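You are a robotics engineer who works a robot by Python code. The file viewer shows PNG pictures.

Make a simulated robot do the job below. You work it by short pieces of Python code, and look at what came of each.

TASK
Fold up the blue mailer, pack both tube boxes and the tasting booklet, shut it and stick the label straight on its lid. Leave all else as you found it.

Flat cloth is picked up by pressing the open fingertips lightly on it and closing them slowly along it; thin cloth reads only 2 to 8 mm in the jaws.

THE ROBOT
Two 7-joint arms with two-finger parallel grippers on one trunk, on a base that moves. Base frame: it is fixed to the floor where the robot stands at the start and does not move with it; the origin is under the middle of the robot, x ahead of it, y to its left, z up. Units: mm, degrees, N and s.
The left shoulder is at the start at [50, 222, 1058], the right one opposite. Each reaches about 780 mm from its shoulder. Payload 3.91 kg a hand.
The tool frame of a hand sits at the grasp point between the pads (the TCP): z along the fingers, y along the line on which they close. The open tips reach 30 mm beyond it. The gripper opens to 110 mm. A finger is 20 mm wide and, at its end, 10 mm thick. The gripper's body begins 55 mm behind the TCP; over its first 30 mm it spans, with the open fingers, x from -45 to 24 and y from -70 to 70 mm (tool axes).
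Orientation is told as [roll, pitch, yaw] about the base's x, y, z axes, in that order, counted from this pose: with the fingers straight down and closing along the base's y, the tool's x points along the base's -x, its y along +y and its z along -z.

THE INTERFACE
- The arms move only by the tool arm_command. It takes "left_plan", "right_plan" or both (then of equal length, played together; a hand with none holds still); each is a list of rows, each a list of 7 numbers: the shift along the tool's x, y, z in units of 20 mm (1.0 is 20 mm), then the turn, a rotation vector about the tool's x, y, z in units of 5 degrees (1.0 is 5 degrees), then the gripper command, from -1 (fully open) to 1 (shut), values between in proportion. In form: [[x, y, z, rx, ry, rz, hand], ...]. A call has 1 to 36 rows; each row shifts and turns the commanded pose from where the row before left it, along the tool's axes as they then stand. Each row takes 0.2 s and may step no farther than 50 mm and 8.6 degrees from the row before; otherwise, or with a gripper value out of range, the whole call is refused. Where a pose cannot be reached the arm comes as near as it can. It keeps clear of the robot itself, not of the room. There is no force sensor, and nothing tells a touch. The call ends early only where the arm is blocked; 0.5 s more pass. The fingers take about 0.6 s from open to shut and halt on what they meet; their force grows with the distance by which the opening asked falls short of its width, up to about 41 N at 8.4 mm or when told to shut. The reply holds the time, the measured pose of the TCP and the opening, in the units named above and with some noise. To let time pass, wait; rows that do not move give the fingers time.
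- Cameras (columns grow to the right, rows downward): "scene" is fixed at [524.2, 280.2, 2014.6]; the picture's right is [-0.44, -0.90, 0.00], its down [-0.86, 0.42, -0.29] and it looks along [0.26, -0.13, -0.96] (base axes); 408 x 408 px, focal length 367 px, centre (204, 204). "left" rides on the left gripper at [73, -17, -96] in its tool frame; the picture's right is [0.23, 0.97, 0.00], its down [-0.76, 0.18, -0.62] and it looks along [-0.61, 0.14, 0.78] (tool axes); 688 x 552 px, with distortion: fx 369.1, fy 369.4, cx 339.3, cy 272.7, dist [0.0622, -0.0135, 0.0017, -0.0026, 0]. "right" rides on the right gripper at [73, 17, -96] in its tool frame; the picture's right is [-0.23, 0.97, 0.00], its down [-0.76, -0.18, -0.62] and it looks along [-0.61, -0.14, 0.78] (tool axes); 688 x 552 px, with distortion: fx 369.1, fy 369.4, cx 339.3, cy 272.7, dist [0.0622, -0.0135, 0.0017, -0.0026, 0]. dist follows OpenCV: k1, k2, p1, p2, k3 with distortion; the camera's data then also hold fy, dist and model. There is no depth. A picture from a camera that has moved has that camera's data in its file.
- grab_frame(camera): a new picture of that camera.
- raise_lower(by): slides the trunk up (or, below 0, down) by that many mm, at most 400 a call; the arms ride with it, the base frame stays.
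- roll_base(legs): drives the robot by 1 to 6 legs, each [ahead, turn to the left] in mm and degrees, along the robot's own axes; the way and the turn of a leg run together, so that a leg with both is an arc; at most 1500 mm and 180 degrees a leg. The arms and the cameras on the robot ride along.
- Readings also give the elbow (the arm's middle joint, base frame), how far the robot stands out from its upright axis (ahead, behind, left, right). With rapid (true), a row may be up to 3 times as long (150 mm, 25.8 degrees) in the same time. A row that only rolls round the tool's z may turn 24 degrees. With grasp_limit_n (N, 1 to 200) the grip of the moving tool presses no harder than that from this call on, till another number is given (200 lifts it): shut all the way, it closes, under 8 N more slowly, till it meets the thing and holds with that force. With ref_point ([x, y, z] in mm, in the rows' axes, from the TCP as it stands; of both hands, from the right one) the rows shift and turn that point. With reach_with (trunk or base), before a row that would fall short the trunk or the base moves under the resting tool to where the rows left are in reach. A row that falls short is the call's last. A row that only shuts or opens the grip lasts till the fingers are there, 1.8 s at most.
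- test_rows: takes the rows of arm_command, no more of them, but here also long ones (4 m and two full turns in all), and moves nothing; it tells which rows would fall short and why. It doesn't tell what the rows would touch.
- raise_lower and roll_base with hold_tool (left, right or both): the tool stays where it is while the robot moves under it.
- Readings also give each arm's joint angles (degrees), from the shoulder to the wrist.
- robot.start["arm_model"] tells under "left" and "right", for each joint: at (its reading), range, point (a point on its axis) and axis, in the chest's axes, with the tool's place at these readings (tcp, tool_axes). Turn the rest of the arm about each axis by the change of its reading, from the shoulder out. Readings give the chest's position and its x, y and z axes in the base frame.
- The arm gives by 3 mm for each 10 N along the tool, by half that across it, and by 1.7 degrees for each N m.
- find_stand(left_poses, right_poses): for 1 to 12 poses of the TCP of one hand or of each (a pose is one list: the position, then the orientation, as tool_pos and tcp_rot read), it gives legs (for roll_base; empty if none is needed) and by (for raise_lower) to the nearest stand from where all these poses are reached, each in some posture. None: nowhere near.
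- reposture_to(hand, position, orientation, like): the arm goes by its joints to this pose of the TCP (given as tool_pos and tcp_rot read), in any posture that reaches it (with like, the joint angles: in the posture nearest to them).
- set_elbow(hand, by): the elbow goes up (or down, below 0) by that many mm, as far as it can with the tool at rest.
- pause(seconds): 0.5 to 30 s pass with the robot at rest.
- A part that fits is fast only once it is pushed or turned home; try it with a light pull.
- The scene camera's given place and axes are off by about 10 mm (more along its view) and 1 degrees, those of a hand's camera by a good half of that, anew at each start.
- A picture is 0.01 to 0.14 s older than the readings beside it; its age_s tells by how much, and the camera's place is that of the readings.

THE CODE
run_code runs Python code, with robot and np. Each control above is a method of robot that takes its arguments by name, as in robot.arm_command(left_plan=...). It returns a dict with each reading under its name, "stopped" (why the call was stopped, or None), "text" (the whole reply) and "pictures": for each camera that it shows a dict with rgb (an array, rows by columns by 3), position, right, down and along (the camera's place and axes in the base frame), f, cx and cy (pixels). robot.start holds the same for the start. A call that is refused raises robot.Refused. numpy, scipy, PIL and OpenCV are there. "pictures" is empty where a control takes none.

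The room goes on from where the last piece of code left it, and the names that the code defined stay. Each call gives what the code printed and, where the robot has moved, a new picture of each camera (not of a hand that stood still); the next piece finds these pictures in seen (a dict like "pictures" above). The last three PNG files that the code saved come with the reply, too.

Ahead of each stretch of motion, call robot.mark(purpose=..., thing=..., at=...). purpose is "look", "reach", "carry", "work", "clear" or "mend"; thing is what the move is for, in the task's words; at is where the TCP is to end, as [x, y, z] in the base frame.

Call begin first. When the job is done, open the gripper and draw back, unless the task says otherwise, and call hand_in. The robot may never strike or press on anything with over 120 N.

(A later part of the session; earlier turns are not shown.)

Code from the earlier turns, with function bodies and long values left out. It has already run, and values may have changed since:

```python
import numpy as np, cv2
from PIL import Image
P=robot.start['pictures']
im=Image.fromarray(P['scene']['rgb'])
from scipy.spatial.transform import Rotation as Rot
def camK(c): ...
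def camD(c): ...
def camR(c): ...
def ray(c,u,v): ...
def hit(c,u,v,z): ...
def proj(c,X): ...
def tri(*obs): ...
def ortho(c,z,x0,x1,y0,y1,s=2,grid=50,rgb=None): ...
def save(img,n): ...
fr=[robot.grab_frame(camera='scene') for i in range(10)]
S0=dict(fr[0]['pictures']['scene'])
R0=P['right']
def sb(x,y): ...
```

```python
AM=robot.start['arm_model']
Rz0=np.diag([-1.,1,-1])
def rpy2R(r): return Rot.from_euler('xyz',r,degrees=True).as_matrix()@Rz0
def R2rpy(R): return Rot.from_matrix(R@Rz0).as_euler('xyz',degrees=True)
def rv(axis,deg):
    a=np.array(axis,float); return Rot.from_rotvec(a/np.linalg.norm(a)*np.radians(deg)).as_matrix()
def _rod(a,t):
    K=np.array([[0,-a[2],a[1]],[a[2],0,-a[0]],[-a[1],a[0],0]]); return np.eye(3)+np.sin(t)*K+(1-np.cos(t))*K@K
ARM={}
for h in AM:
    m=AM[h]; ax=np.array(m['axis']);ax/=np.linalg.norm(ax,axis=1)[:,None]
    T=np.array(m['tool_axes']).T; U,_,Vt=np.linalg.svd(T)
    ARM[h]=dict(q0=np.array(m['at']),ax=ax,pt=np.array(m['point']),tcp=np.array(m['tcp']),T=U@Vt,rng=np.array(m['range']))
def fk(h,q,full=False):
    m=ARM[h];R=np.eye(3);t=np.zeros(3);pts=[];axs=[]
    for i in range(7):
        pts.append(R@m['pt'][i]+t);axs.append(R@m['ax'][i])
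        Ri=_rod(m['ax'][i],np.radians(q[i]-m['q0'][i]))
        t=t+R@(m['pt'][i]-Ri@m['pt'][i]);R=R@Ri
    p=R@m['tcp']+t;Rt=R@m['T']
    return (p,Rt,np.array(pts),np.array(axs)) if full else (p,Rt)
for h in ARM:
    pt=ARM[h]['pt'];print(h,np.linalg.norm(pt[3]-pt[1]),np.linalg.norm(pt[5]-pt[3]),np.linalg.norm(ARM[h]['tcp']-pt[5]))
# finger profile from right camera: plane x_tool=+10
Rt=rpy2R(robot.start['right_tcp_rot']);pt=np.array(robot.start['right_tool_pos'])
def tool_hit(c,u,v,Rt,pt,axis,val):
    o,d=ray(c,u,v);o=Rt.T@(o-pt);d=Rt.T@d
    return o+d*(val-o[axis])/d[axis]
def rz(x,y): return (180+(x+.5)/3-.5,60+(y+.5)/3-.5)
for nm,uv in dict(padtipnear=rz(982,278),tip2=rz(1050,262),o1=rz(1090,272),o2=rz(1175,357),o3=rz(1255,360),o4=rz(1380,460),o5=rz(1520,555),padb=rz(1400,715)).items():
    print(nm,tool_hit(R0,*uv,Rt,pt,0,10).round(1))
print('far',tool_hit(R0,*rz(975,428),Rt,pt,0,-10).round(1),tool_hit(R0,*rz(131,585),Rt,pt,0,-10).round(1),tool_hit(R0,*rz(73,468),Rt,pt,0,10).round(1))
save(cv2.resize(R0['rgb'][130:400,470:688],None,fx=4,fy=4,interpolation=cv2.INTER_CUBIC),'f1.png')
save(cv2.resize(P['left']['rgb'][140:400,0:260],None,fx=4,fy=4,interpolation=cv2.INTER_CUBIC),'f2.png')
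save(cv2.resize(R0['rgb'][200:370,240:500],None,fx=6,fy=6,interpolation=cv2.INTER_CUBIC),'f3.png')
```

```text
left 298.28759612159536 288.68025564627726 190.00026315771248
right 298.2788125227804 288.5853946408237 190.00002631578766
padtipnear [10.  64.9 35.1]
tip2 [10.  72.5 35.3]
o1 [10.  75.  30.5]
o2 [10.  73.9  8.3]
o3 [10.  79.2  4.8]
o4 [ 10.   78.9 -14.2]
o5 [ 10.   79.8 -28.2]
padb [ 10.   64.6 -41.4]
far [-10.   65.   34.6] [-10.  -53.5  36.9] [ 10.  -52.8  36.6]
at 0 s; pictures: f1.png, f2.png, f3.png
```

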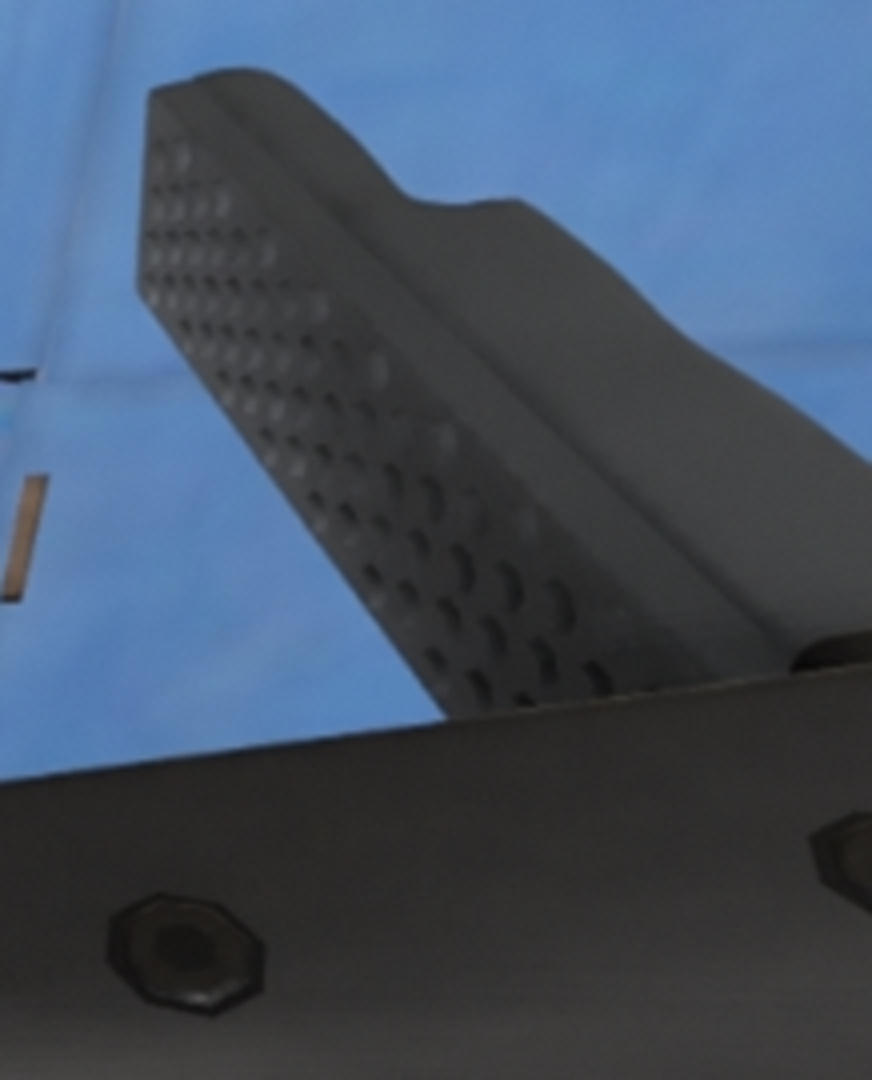

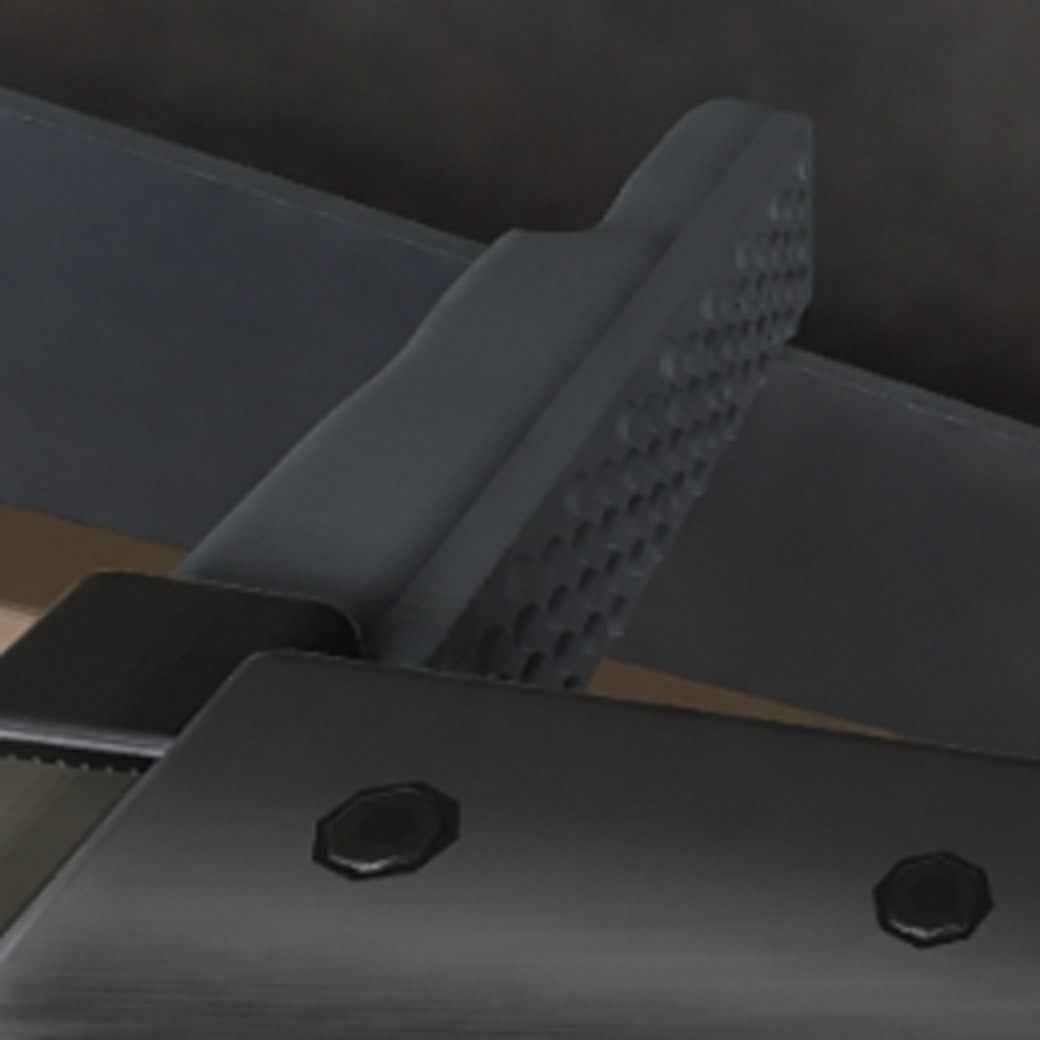

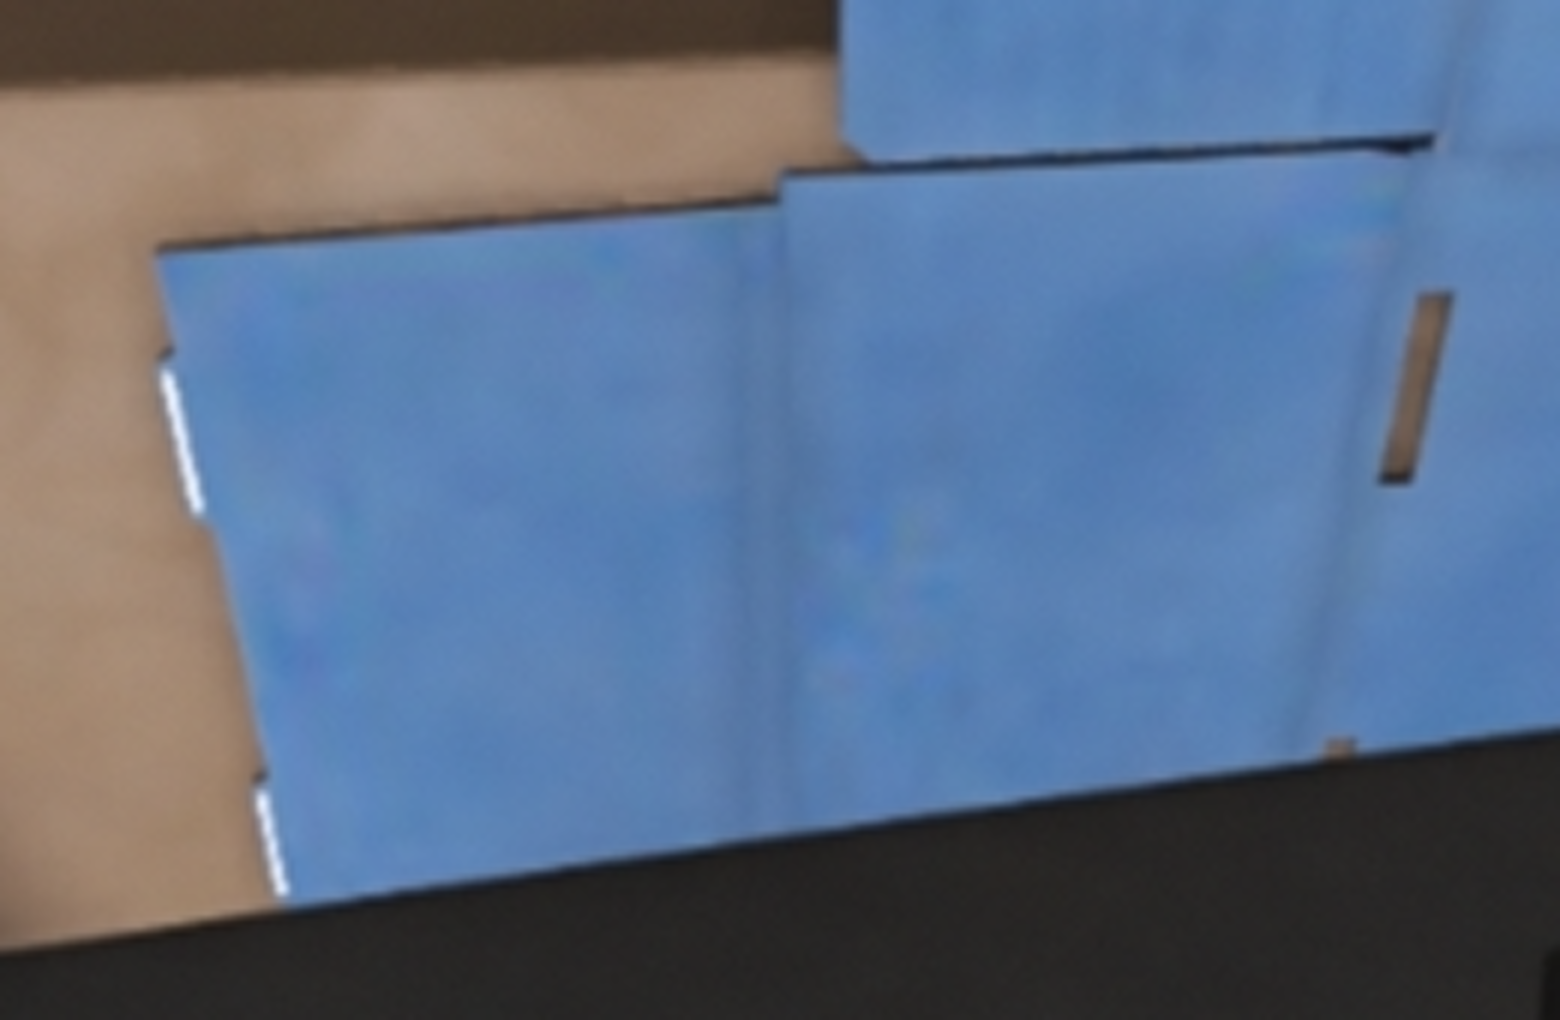

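```python
from scipy.optimize import least_squares
def drive_sim(st,legs):
    x,y,h=st
    for d,t in legs:
        n=50
        for i in range(n):
            hh=np.radians(h+t*(i+.5)/n); x+=d/n*np.cos(hh); y+=d/n*np.sin(hh)
        h+=t
    return np.array([x,y,h])
tgt=np.array([191,-59,-9.3])
f=lambda p: drive_sim([0,0,0],[[p[0],p[1]],[p[0],p[2]]])-tgt
s=least_squares(f,[100,-30,20]).x
legs=[[float(s[0]),float(s[1])],[float(s[0]),float(s[2])]];print(legs)
LOG=[dict(r=robot.start,pics=dict(P))]
robot.mark(purpose='reach',thing='blue mailer',at=[530,-434,928])
r=robot.roll_base(legs=legs)
print(r['text']); LAST=r
```

```text
[[100.8611508992597, -29.668112717418474], [100.8611508992597, 20.368112717418473]]
t: 3.2
left_tool_pos: [598.7, 283.9, 916.7]
left_tcp_rot: [-0.1, -0.1, -8.9]
left_grip_width: 109.8
left_joint angles: [77.8, 86.3, -67.5, 114.1, -86.4, 99.6, -151.9]
left_elbow: [360.3, 439.8, 1057.9]
right_tool_pos: [538.4, -430.4, 928.5]
right_tcp_rot: [0.0, 0.0, -8.8]
right_grip_width: 109.8
right_joint angles: [-31.6, 126.7, 26.7, 110.9, 116.3, -70.5, 34.7]
right_elbow: [282.2, -535.1, 1206.6]
trunk travel left (down, up): [-300.0, 182.0]
robot x, y, heading: [190.4, -58.5, -9.0]
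stands out: [446.0, 293.0, 579.0, 530.0]
chest position: [191.8, -58.6, 1058.4]
chest axes: [[0.9881, -0.1539, -0.0001], [0.1539, 0.9881, -0.0001], [0.0001, 0.0, 1.0]]
at 3 s; pictures: scene, right, left
```

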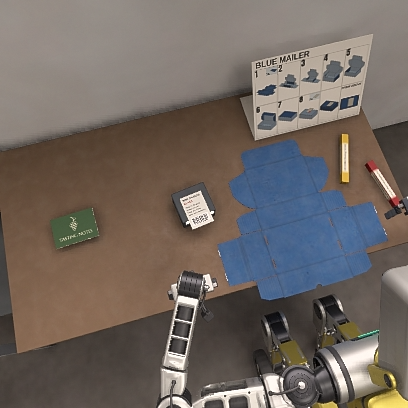

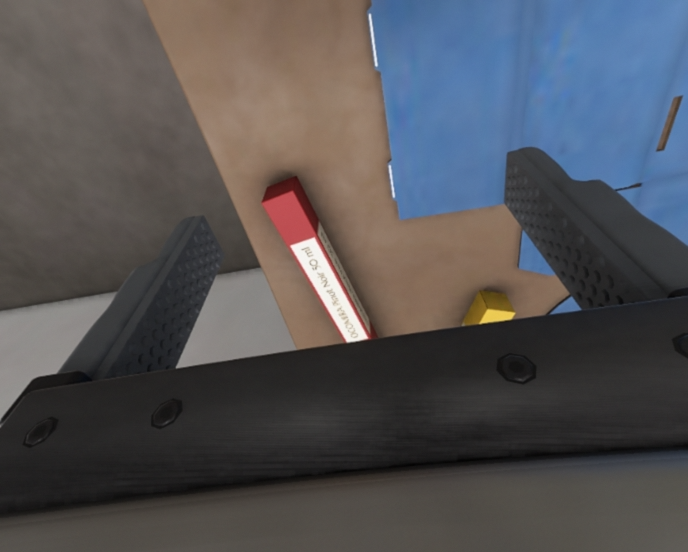

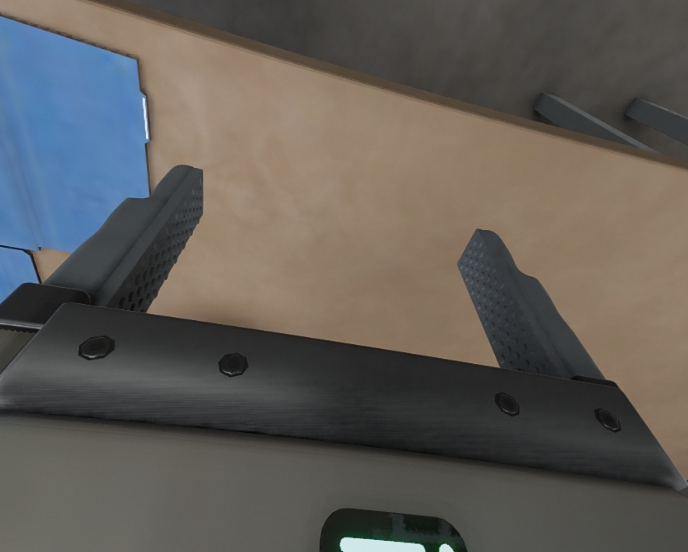

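```python
def snap(cam,n=3):
    fr=[robot.grab_frame(camera=cam)['pictures'][cam] for i in range(n)]
    c=dict(fr[0]); c['rgb']=np.mean([f['rgb'] for f in fr],0).round().astype(np.uint8)
    for k in('position','right','down','along'): c[k]=np.mean([f[k] for f in fr],0)
    return c
def zoom(c,x0,y0,x1,y1,s=4,pts=None,lines=None,gam=1.0,step=20):
    rgb=c['rgb'] if isinstance(c,dict) else c
    im=cv2.resize(np.ascontiguousarray(rgb[y0:y1,x0:x1]),None,fx=s,fy=s,interpolation=cv2.INTER_CUBIC)
    if gam!=1: im=(255*(im/255.)**gam).astype(np.uint8)
    T=lambda p:(int(round((p[0]-x0+.5)*s-.5)),int(round((p[1]-y0+.5)*s-.5)))
    for x in range((x0//step+1)*step,x1,step):
        q=T((x,y0))[0];cv2.line(im,(q,0),(q,8),(255,255,0),1);cv2.putText(im,str(x),(q-12,20),0,0.4,(255,255,0),1)
    for y in range((y0//step+1)*step,y1,step):
        q=T((x0,y))[1];cv2.line(im,(0,q),(8,q),(255,255,0),1);cv2.putText(im,str(y),(10,q+4),0,0.4,(255,255,0),1)
    if lines is not None:
        for L in lines:
            for a,b in zip(L[:-1],L[1:]):
                if min(a[0],b[0])>-5000 and max(abs(a[0]),abs(b[0]),abs(a[1]),abs(b[1]))<5000: cv2.line(im,T(a),T(b),(255,60,0),1,cv2.LINE_AA)
    if pts is not None:
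        for p in pts:
            if p[0]>-5000: cv2.drawMarker(im,T(p),(0,255,0),0,9,1)
    return im
R1=snap('right');L1=snap('left');S1=snap('scene',6)
print({k:v for k,v in R1.items() if k!='rgb'});print({k:v for k,v in L1.items() if k!='rgb'})
save(zoom(R1,250,0,688,340,4),'a.png');save(zoom(L1,0,0,260,330,4),'b.png');save(zoom(S1,140,130,408,408,5),'c.png')
```

```text
{'position': array([ 468.9, -402.3, 1024.1]), 'right': array([3.754e-01, 9.269e-01, 6.000e-04]), 'down': array([ 0.7249, -0.2941,  0.6229]), 'along': array([ 0.5775, -0.2334, -0.7824]), 'f': 369.1, 'cx': 339.3, 'cy': 272.7, 'fy': 369.4, 'dist': array([ 0.0622, -0.0135,  0.0017, -0.0026,  0.    ]), 'model': 'radial', 'age_s': 0.034}
{'position': array([ 525.6,  279.7, 1013. ]), 'right': array([-7.71e-02,  9.97e-01,  1.00e-04]), 'down': array([0.7802, 0.0602, 0.6227]), 'along': array([ 0.6208,  0.0481, -0.7825]), 'f': 369.1, 'cx': 339.3, 'cy': 272.7, 'fy': 369.4, 'dist': array([ 0.0622, -0.0135,  0.0017, -0.0026,  0.    ]), 'model': 'radial', 'age_s': 0.035}
at 3 s; pictures: a.png, b.png, c.png
```

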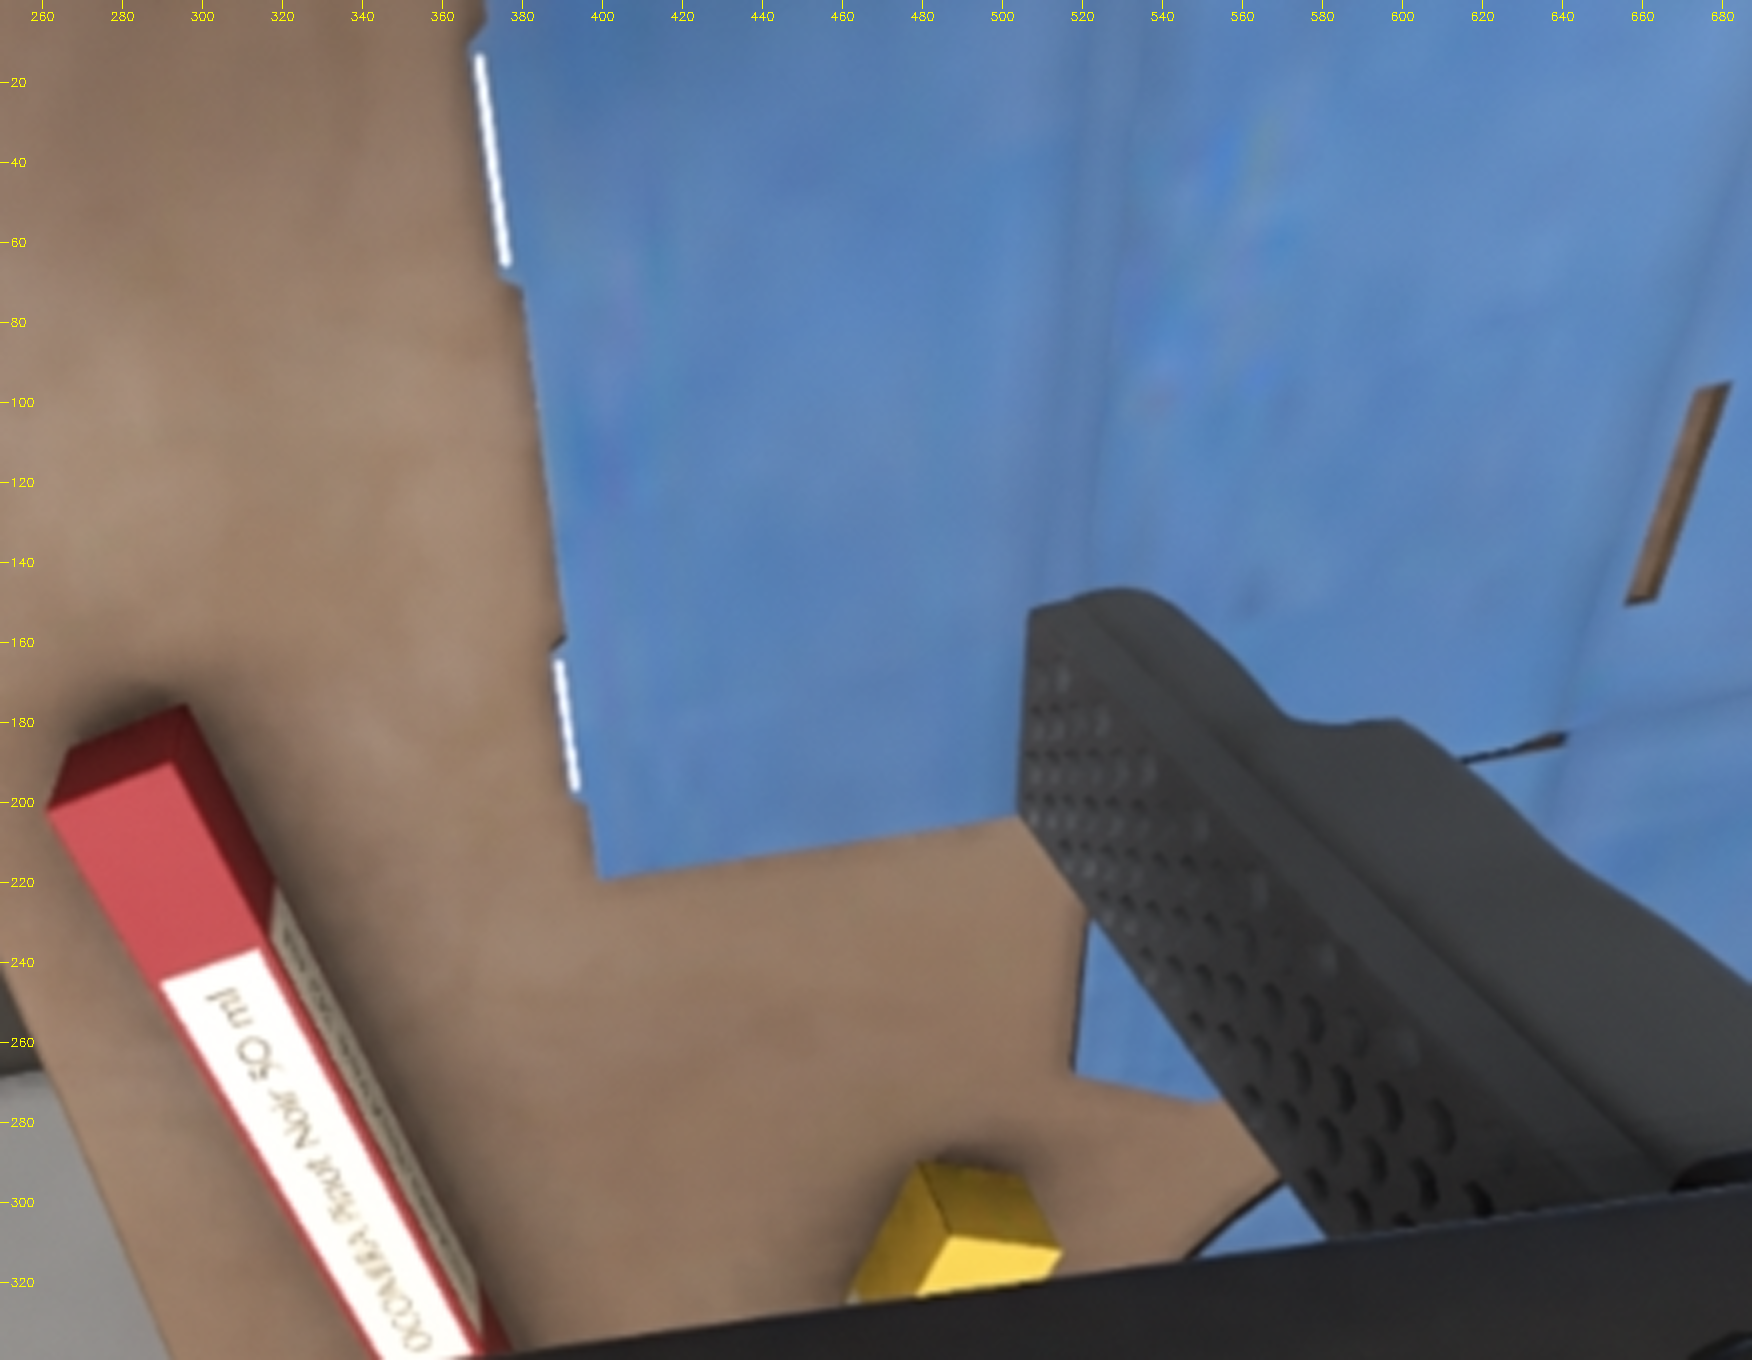

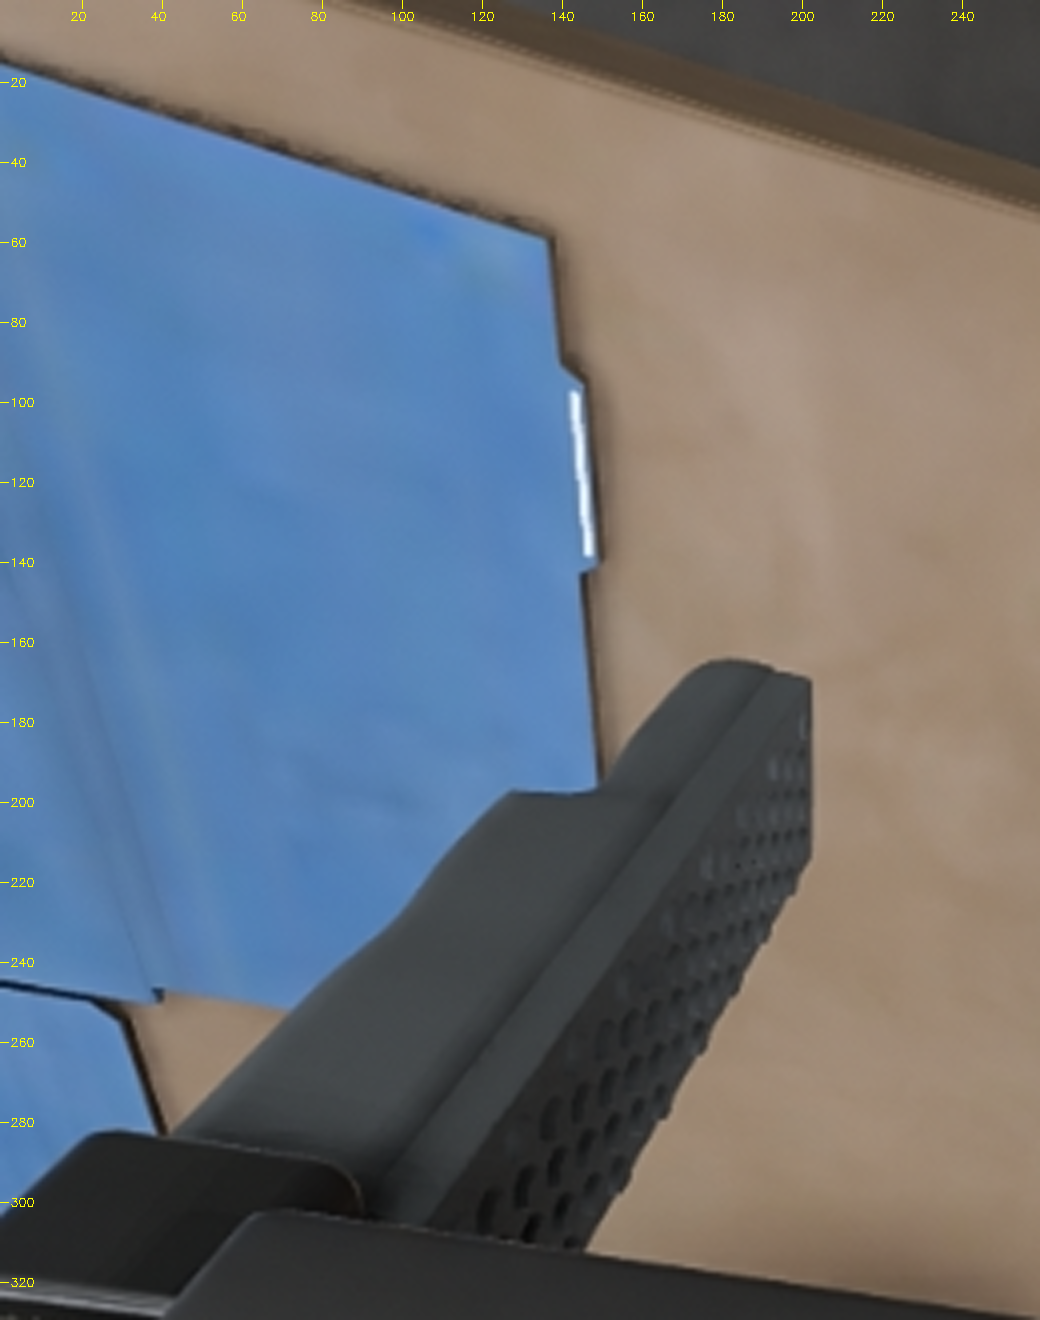

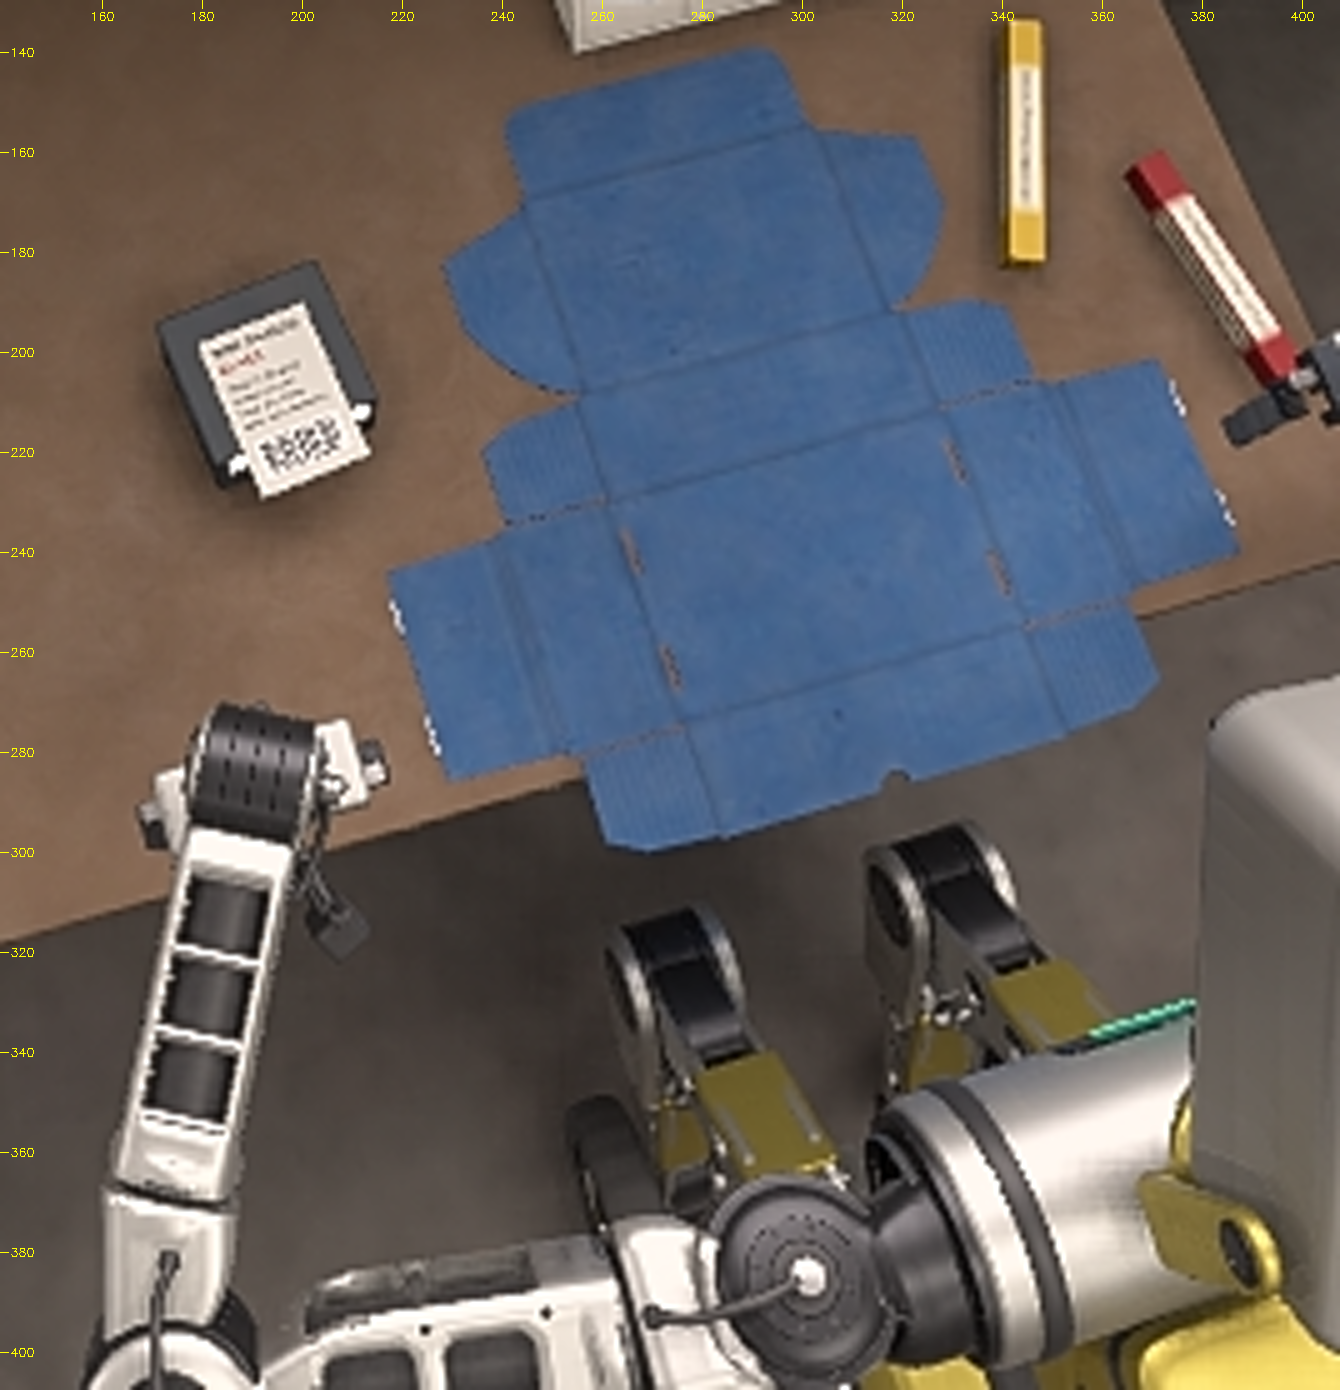

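```python
save(np.hstack([zoom(R1,160,200,250,290,8,gam=.6,step=10),zoom(L1,440,210,530,300,8,gam=.6,step=10)]),'a.png')
def Z(x,y,x0,y0,s): return (x0+(x+.5)/s-.5,y0+(y+.5)/s-.5)
f3=lambda x,y:Z(x,y,240,200,6); rp=lambda x,y:Z(x,y,180,60,3); ap=lambda x,y:Z(x,y,250,0,4); bp=lambda x,y:Z(x,y,0,0,4); cp=lambda x,y:Z(x,y,140,130,5)
# (name, su, sv, pixel)
OBS=[('right',R0,[('IW',-1,-1,f3(158,253)),('ST',-1,-1,f3(783,180)),('TO',-1,-1,f3(166,368)),('TI',-1,-1,f3(199,515)),('TI',1,-1,f3(262,790)),
   ('SOO',-1,-1,f3(1420,293)),('SOI',-1,-1,f3(1453,293)),('SII',-1,-1,f3(1412,485)),('SIO',-1,-1,f3(1380,485)),('NA',-1,-1,f3(1435,142)),('ET',-1,-1,rp(603,280)),('EC',-1,-1,rp(722,213)),('FW',-1,-1,rp(967,170))]),
 ('right',R1,[('TO',-1,-1,ap(479,55)),('TI',-1,-1,ap(506,266)),('TI',1,-1,ap(559,660)),('TO',1,-1,ap(575,792)),('IW',1,-1,ap(599,881)),
   ('SIO',1,-1,ap(1697,390)),('SII',1,-1,ap(1731,381)),('SOI',1,-1,ap(1655,600)),('SOO',1,-1,ap(1624,606)),('NA',1,-1,ap(1567,737)),('ET',1,-1,ap(1075,1073)),('EC',1,-1,ap(1205,1103))]),
 ('left',L1,[('IW',-1,1,bp(549,238)),('TO',-1,1,bp(574,391)),('TI',-1,1,bp(589,556)),('ST',1,1,bp(158,1003))]),
 ('scene',S1,[('IW',1,1,cp(387,571)),('IW',-1,1,cp(450,780)),('IW',1,-1,cp(1159,359)),('IW',-1,-1,cp(1240,552)),('ET',-1,1,cp(607,841)),('ET',-1,-1,cp(1160,682)),('ET',1,1,cp(483,452)),('ET',1,-1,cp(1005,307)),
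   ('FW',-1,1,cp(723,839)),('FW',-1,-1,cp(1066,737)),('NA',1,1,cp(608,500)),('NA',-1,1,cp(685,724)),('NA',1,-1,cp(938,408)),('NA',-1,-1,cp(1026,627)),
   ('DF',1,1,cp(443,262)),('DF',1,-1,cp(917,138)),('LC',1,1,cp(526,203)),('LC',1,-1,cp(815,128)),('LH',1,1,cp(583,394)),('LH',1,-1,cp(893,309))])]
PT0=dict(IW=(72,285),ST=(76,200),TO=(55,287),TI=(29,287),SOO=(57,119),SOI=(57,115),SII=(26,115),SIO=(26,119),NA=(78,120),ET=(130,192),EC=(150,165),FW=(155,120),DF=(280,178),LC=(303,112),LH=(156,112))
TIPS={'right':[((1,1),(507,152.3)),((-1,1),(504,203)),((1,-1),(204,215.5)),((-1,-1),(223.3,254.7))],
      'left':[((1,-1),(202,169.5)),((-1,-1),(202,214)),((1,1),(476,229)),((-1,1),(457,263))]}
CAL={k:np.zeros(6) for k in('left','right','scene')}
def corr(c,name,d=None):
    d=CAL[name] if d is None else d
    R=camR(c);U,_,Vt=np.linalg.svd(R);R=U@Vt
    c2=dict(c);c2['position']=np.array(c['position'])+R.T@d[:3]
    R2=(R.T@Rot.from_rotvec(np.radians(d[3:])).as_matrix()).T
    c2['right'],c2['down'],c2['along']=R2;return c2
def toolcam(h):
    c=P[h];Rt=rpy2R(robot.start[h+'_tcp_rot'])
    return dict(c,position=np.array([73,17 if h=='right' else -17,-96.]),right=Rt.T@c['right'],down=Rt.T@c['down'],along=Rt.T@c['along'])
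for h in('left','right'):
    c=P[h];Rt=rpy2R(robot.start[h+'_tcp_rot']);print(Rt.T@(c['position']-np.array(robot.start[h+'_tool_pos'])),toolcam(h)['right'],toolcam(h)['along'])
def BA(OBS,verbose=True):
    names=list(PT0);n=len(OBS)
    def unpack(x):
        cal={k:x[6*i:6*i+6] for i,k in enumerate(('left','right','scene'))}
        return cal,x[18:22],x[22:24],{k:x[24+2*i:26+2*i] for i,k in enumerate(names)},x[24+2*len(names):].reshape(n,6)
    def res(x,show=False):
        cal,bx,tw,pt,e=unpack(x);out=[]
        Rb=rv([0,0,1],bx[3])
        for j,(nm,c,ob) in enumerate(OBS):
            c2=corr(c,nm,cal[nm]+e[j])
            X=np.array([bx[:3]+Rb@[su*pt[k][0],sv*pt[k][1],0] for k,su,sv,_ in ob])
            d=proj(c2,X)-np.array([o[3] for o in ob])
            if show: print(nm,np.abs(d).max(1).round(1))
            out+=list(d.ravel()/(0.4 if nm=='scene' else 0.7))
            out+=list(e[j]/([.01]*6 if nm=='scene' else [.6,.6,.6,.1,.1,.1]))
        for h in TIPS:
            c2=corr(toolcam(h),h,cal[h])
            X=np.array([[s[0]*tw[0],s[1]*54.9,tw[1]] for s,_ in TIPS[h]])
            d=proj(c2,X)-np.array([o[1] for o in TIPS[h]])
            if show: print('tips',h,d.round(1).tolist())
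            out+=list(d.ravel()/0.8)
        for k in cal: out+=list(cal[k]/(np.array([7,7,12,.7,.7,.7])*(1 if k=='scene' else .6)))
        out+=[(tw[0]-10)/1.,(tw[1]-30)/.5]
        return np.array(out)
    x0=np.r_[np.zeros(18),596,-127,782,-9.3,10,30,np.array([PT0[k] for k in names]).ravel(),np.zeros(6*n)]
    s=least_squares(res,x0,loss='soft_l1',f_scale=2);res(s.x,verbose)
    cov=np.linalg.inv(s.jac.T@s.jac);print('sd box',np.sqrt(np.diag(cov))[18:22].round(2))
    return unpack(s.x)
cal,bx,tw,PT,e=BA(OBS)
print({k:v.round(2) for k,v in cal.items()},bx,tw);print({k:v.round(1) for k,v in PT.items()})
```

```text
[ 73.42920972 -17.00337762 -94.94122555] [ 2.27800922e-01  9.73703261e-01 -4.98861706e-04] [-0.60794517  0.14266659  0.78110676]
[ 71.9         17.66752487 -95.96931054] [-2.25300000e-01  9.74202356e-01 -4.99697755e-04] [-0.6077     -0.14006446  0.78165673]
right [0.4 0.  0.5 0.8 0.4 0.1 0.2 0.2 0.2 0.4 0.2 0.6 0.1]
right [0.3 0.4 0.1 0.4 0.1 0.1 0.1 0.1 0.1 0.3 0.2 0.8]
left [0.4 0.4 0.1 0. ]
scene [0.2 0.2 0.4 0.3 0.1 0.3 0.5 0.2 0.2 0.2 0.2 0.3 0.2 0.2 0.1 0.2 0.1 0.1
 0.2 0.1]
tips right [[0.0, 0.3], [-0.1, -0.7], [-0.7, -0.0], [0.7, 0.4]]
tips left [[-0.0, 0.3], [0.1, -0.4], [0.2, -0.5], [-0.2, 0.7]]
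sd box [0.8  0.62 1.17 0.1 ]
{'left': array([-0.99,  0.74, -5.78, -0.01, -0.01, -0.05]), 'right': array([-3.91,  4.16,  7.16,  0.22, -0.22, -0.52]), 'scene': array([ -2.44,   1.25, -19.03,  -0.18,  -0.29,  -0.75])} [ 595.94279695 -126.05229685  778.01410653   -9.4672172 ] [ 9.35532796 30.05868039]
{'IW': array([ 73.6, 286.9]), 'ST': array([ 80.4, 204.7]), 'TO': array([ 54.4, 288.7]), 'TI': array([ 29.5, 288.6]), 'SOO': array([ 58.4, 121. ]), 'SOI': array([ 58.3, 116.8]), 'SII': array([ 25.5, 116.6]), 'SIO': array([ 25.7, 120.9]), 'NA': array([ 81.1, 123.2]), 'ET': array([139.3, 197.3]), 'EC': array([152.3, 171.9]), 'FW': array([157.7, 122.6]), 'DF': array([281.5, 183.8]), 'LC': array([309.3, 112.7]), 'LH': array([159.4, 117.6])}
at 3 s; pictures: a.png
```

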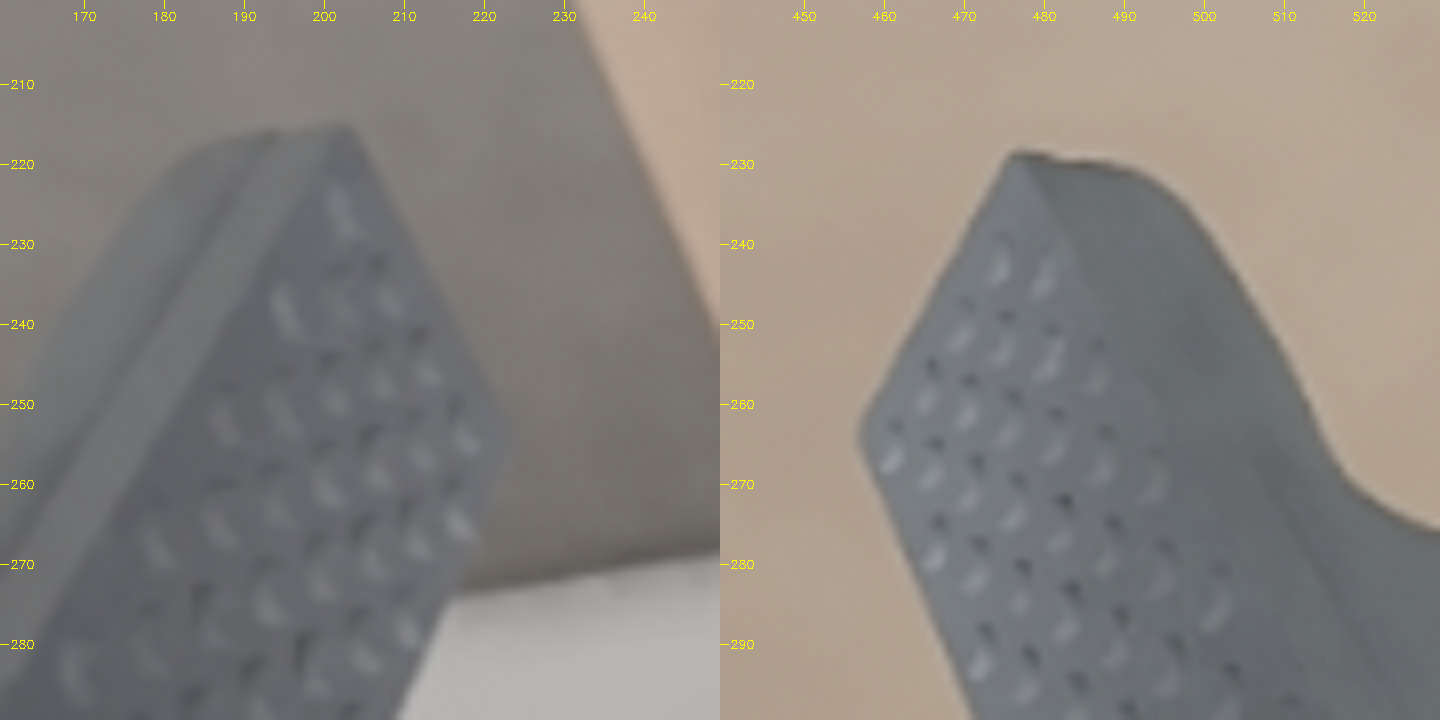

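```python
CAL.update({k:v.copy() for k,v in cal.items()})
BOX=bx.copy()
def B2W(p,B=None):
    B=BOX if B is None else B
    return np.array(B[:3])+np.array(p,float)@rv([0,0,1],B[3]).T
def W2B(p,B=None):
    B=BOX if B is None else B
    return (np.array(p,float)-np.array(B[:3]))@rv([0,0,1],B[3])
def orthoB(c,w,u0,u1,v0,v1,s=3,grid=20,B=None,gain=None):
    us=np.arange(u1,u0,-1/s);vs=np.arange(v1,v0,-1/s);V,U=np.meshgrid(vs,us)
    uv=proj(c,B2W(np.c_[U.ravel(),V.ravel(),np.full(U.size,w)],B)).astype(np.float32)
    img=np.ascontiguousarray(cv2.remap(c['rgb'],uv[:,0].reshape(U.shape),uv[:,1].reshape(U.shape),cv2.INTER_CUBIC))
    if gain: img=np.clip((img.astype(float)-np.array([85,128,182]))*gain+128,0,255).astype(np.uint8)
    for x in np.arange(np.ceil(u0/grid)*grid,u1,grid):
        r=int((u1-x)*s); cv2.putText(img,str(int(x)),(2,r+4),0,0.4,(255,255,0),1)
        for y in np.arange(np.ceil(v0/grid)*grid,v1,grid): cv2.drawMarker(img,(int((v1-y)*s),r),(255,255,0),0,4,1)
    for y in np.arange(np.ceil(v0/grid)*grid,v1,grid): cv2.putText(img,str(int(y)),(int((v1-y)*s)-14,12),0,0.4,(255,255,0),1)
    return img
save(orthoB(corr(S1,'scene'),0,-180,420,-420,420,2,40),'a.png')
save(orthoB(corr(R0,'right'),0,-170,30,-320,-60,5,20,gain=2),'b.png')
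save(orthoB(corr(R1,'right'),0,-70,200,-420,-100,4,20,gain=1.5),'c.png')
Rt=rpy2R(robot.start['right_tcp_rot']);pt=np.array(robot.start['right_tool_pos'])
c=corr(toolcam('right'),'right')
for nm,uv in dict(padtipnear=rz(982,278),tip2=rz(1050,262),o1=rz(1090,272),o2=rz(1175,357),o3=rz(1255,360),o4=rz(1380,460),o5=rz(1520,555),padb=rz(1400,715),blk=(668,296)).items():
    print(nm,tool_hit(c,*uv,np.eye(3),np.zeros(3),0,9.5).round(1))
```

```text
padtipnear [ 9.5 54.9 30. ]
tip2 [ 9.5 62.  30.3]
o1 [ 9.5 64.3 25.8]
o2 [ 9.5 63.3  4.9]
o3 [ 9.5 68.3  1.7]
o4 [  9.5  68.1 -16.2]
o5 [  9.5  68.9 -29.3]
padb [  9.5  54.8 -41.8]
blk [  9.5  58.  -42. ]
at 3 s; pictures: a.png, b.png, c.png
```

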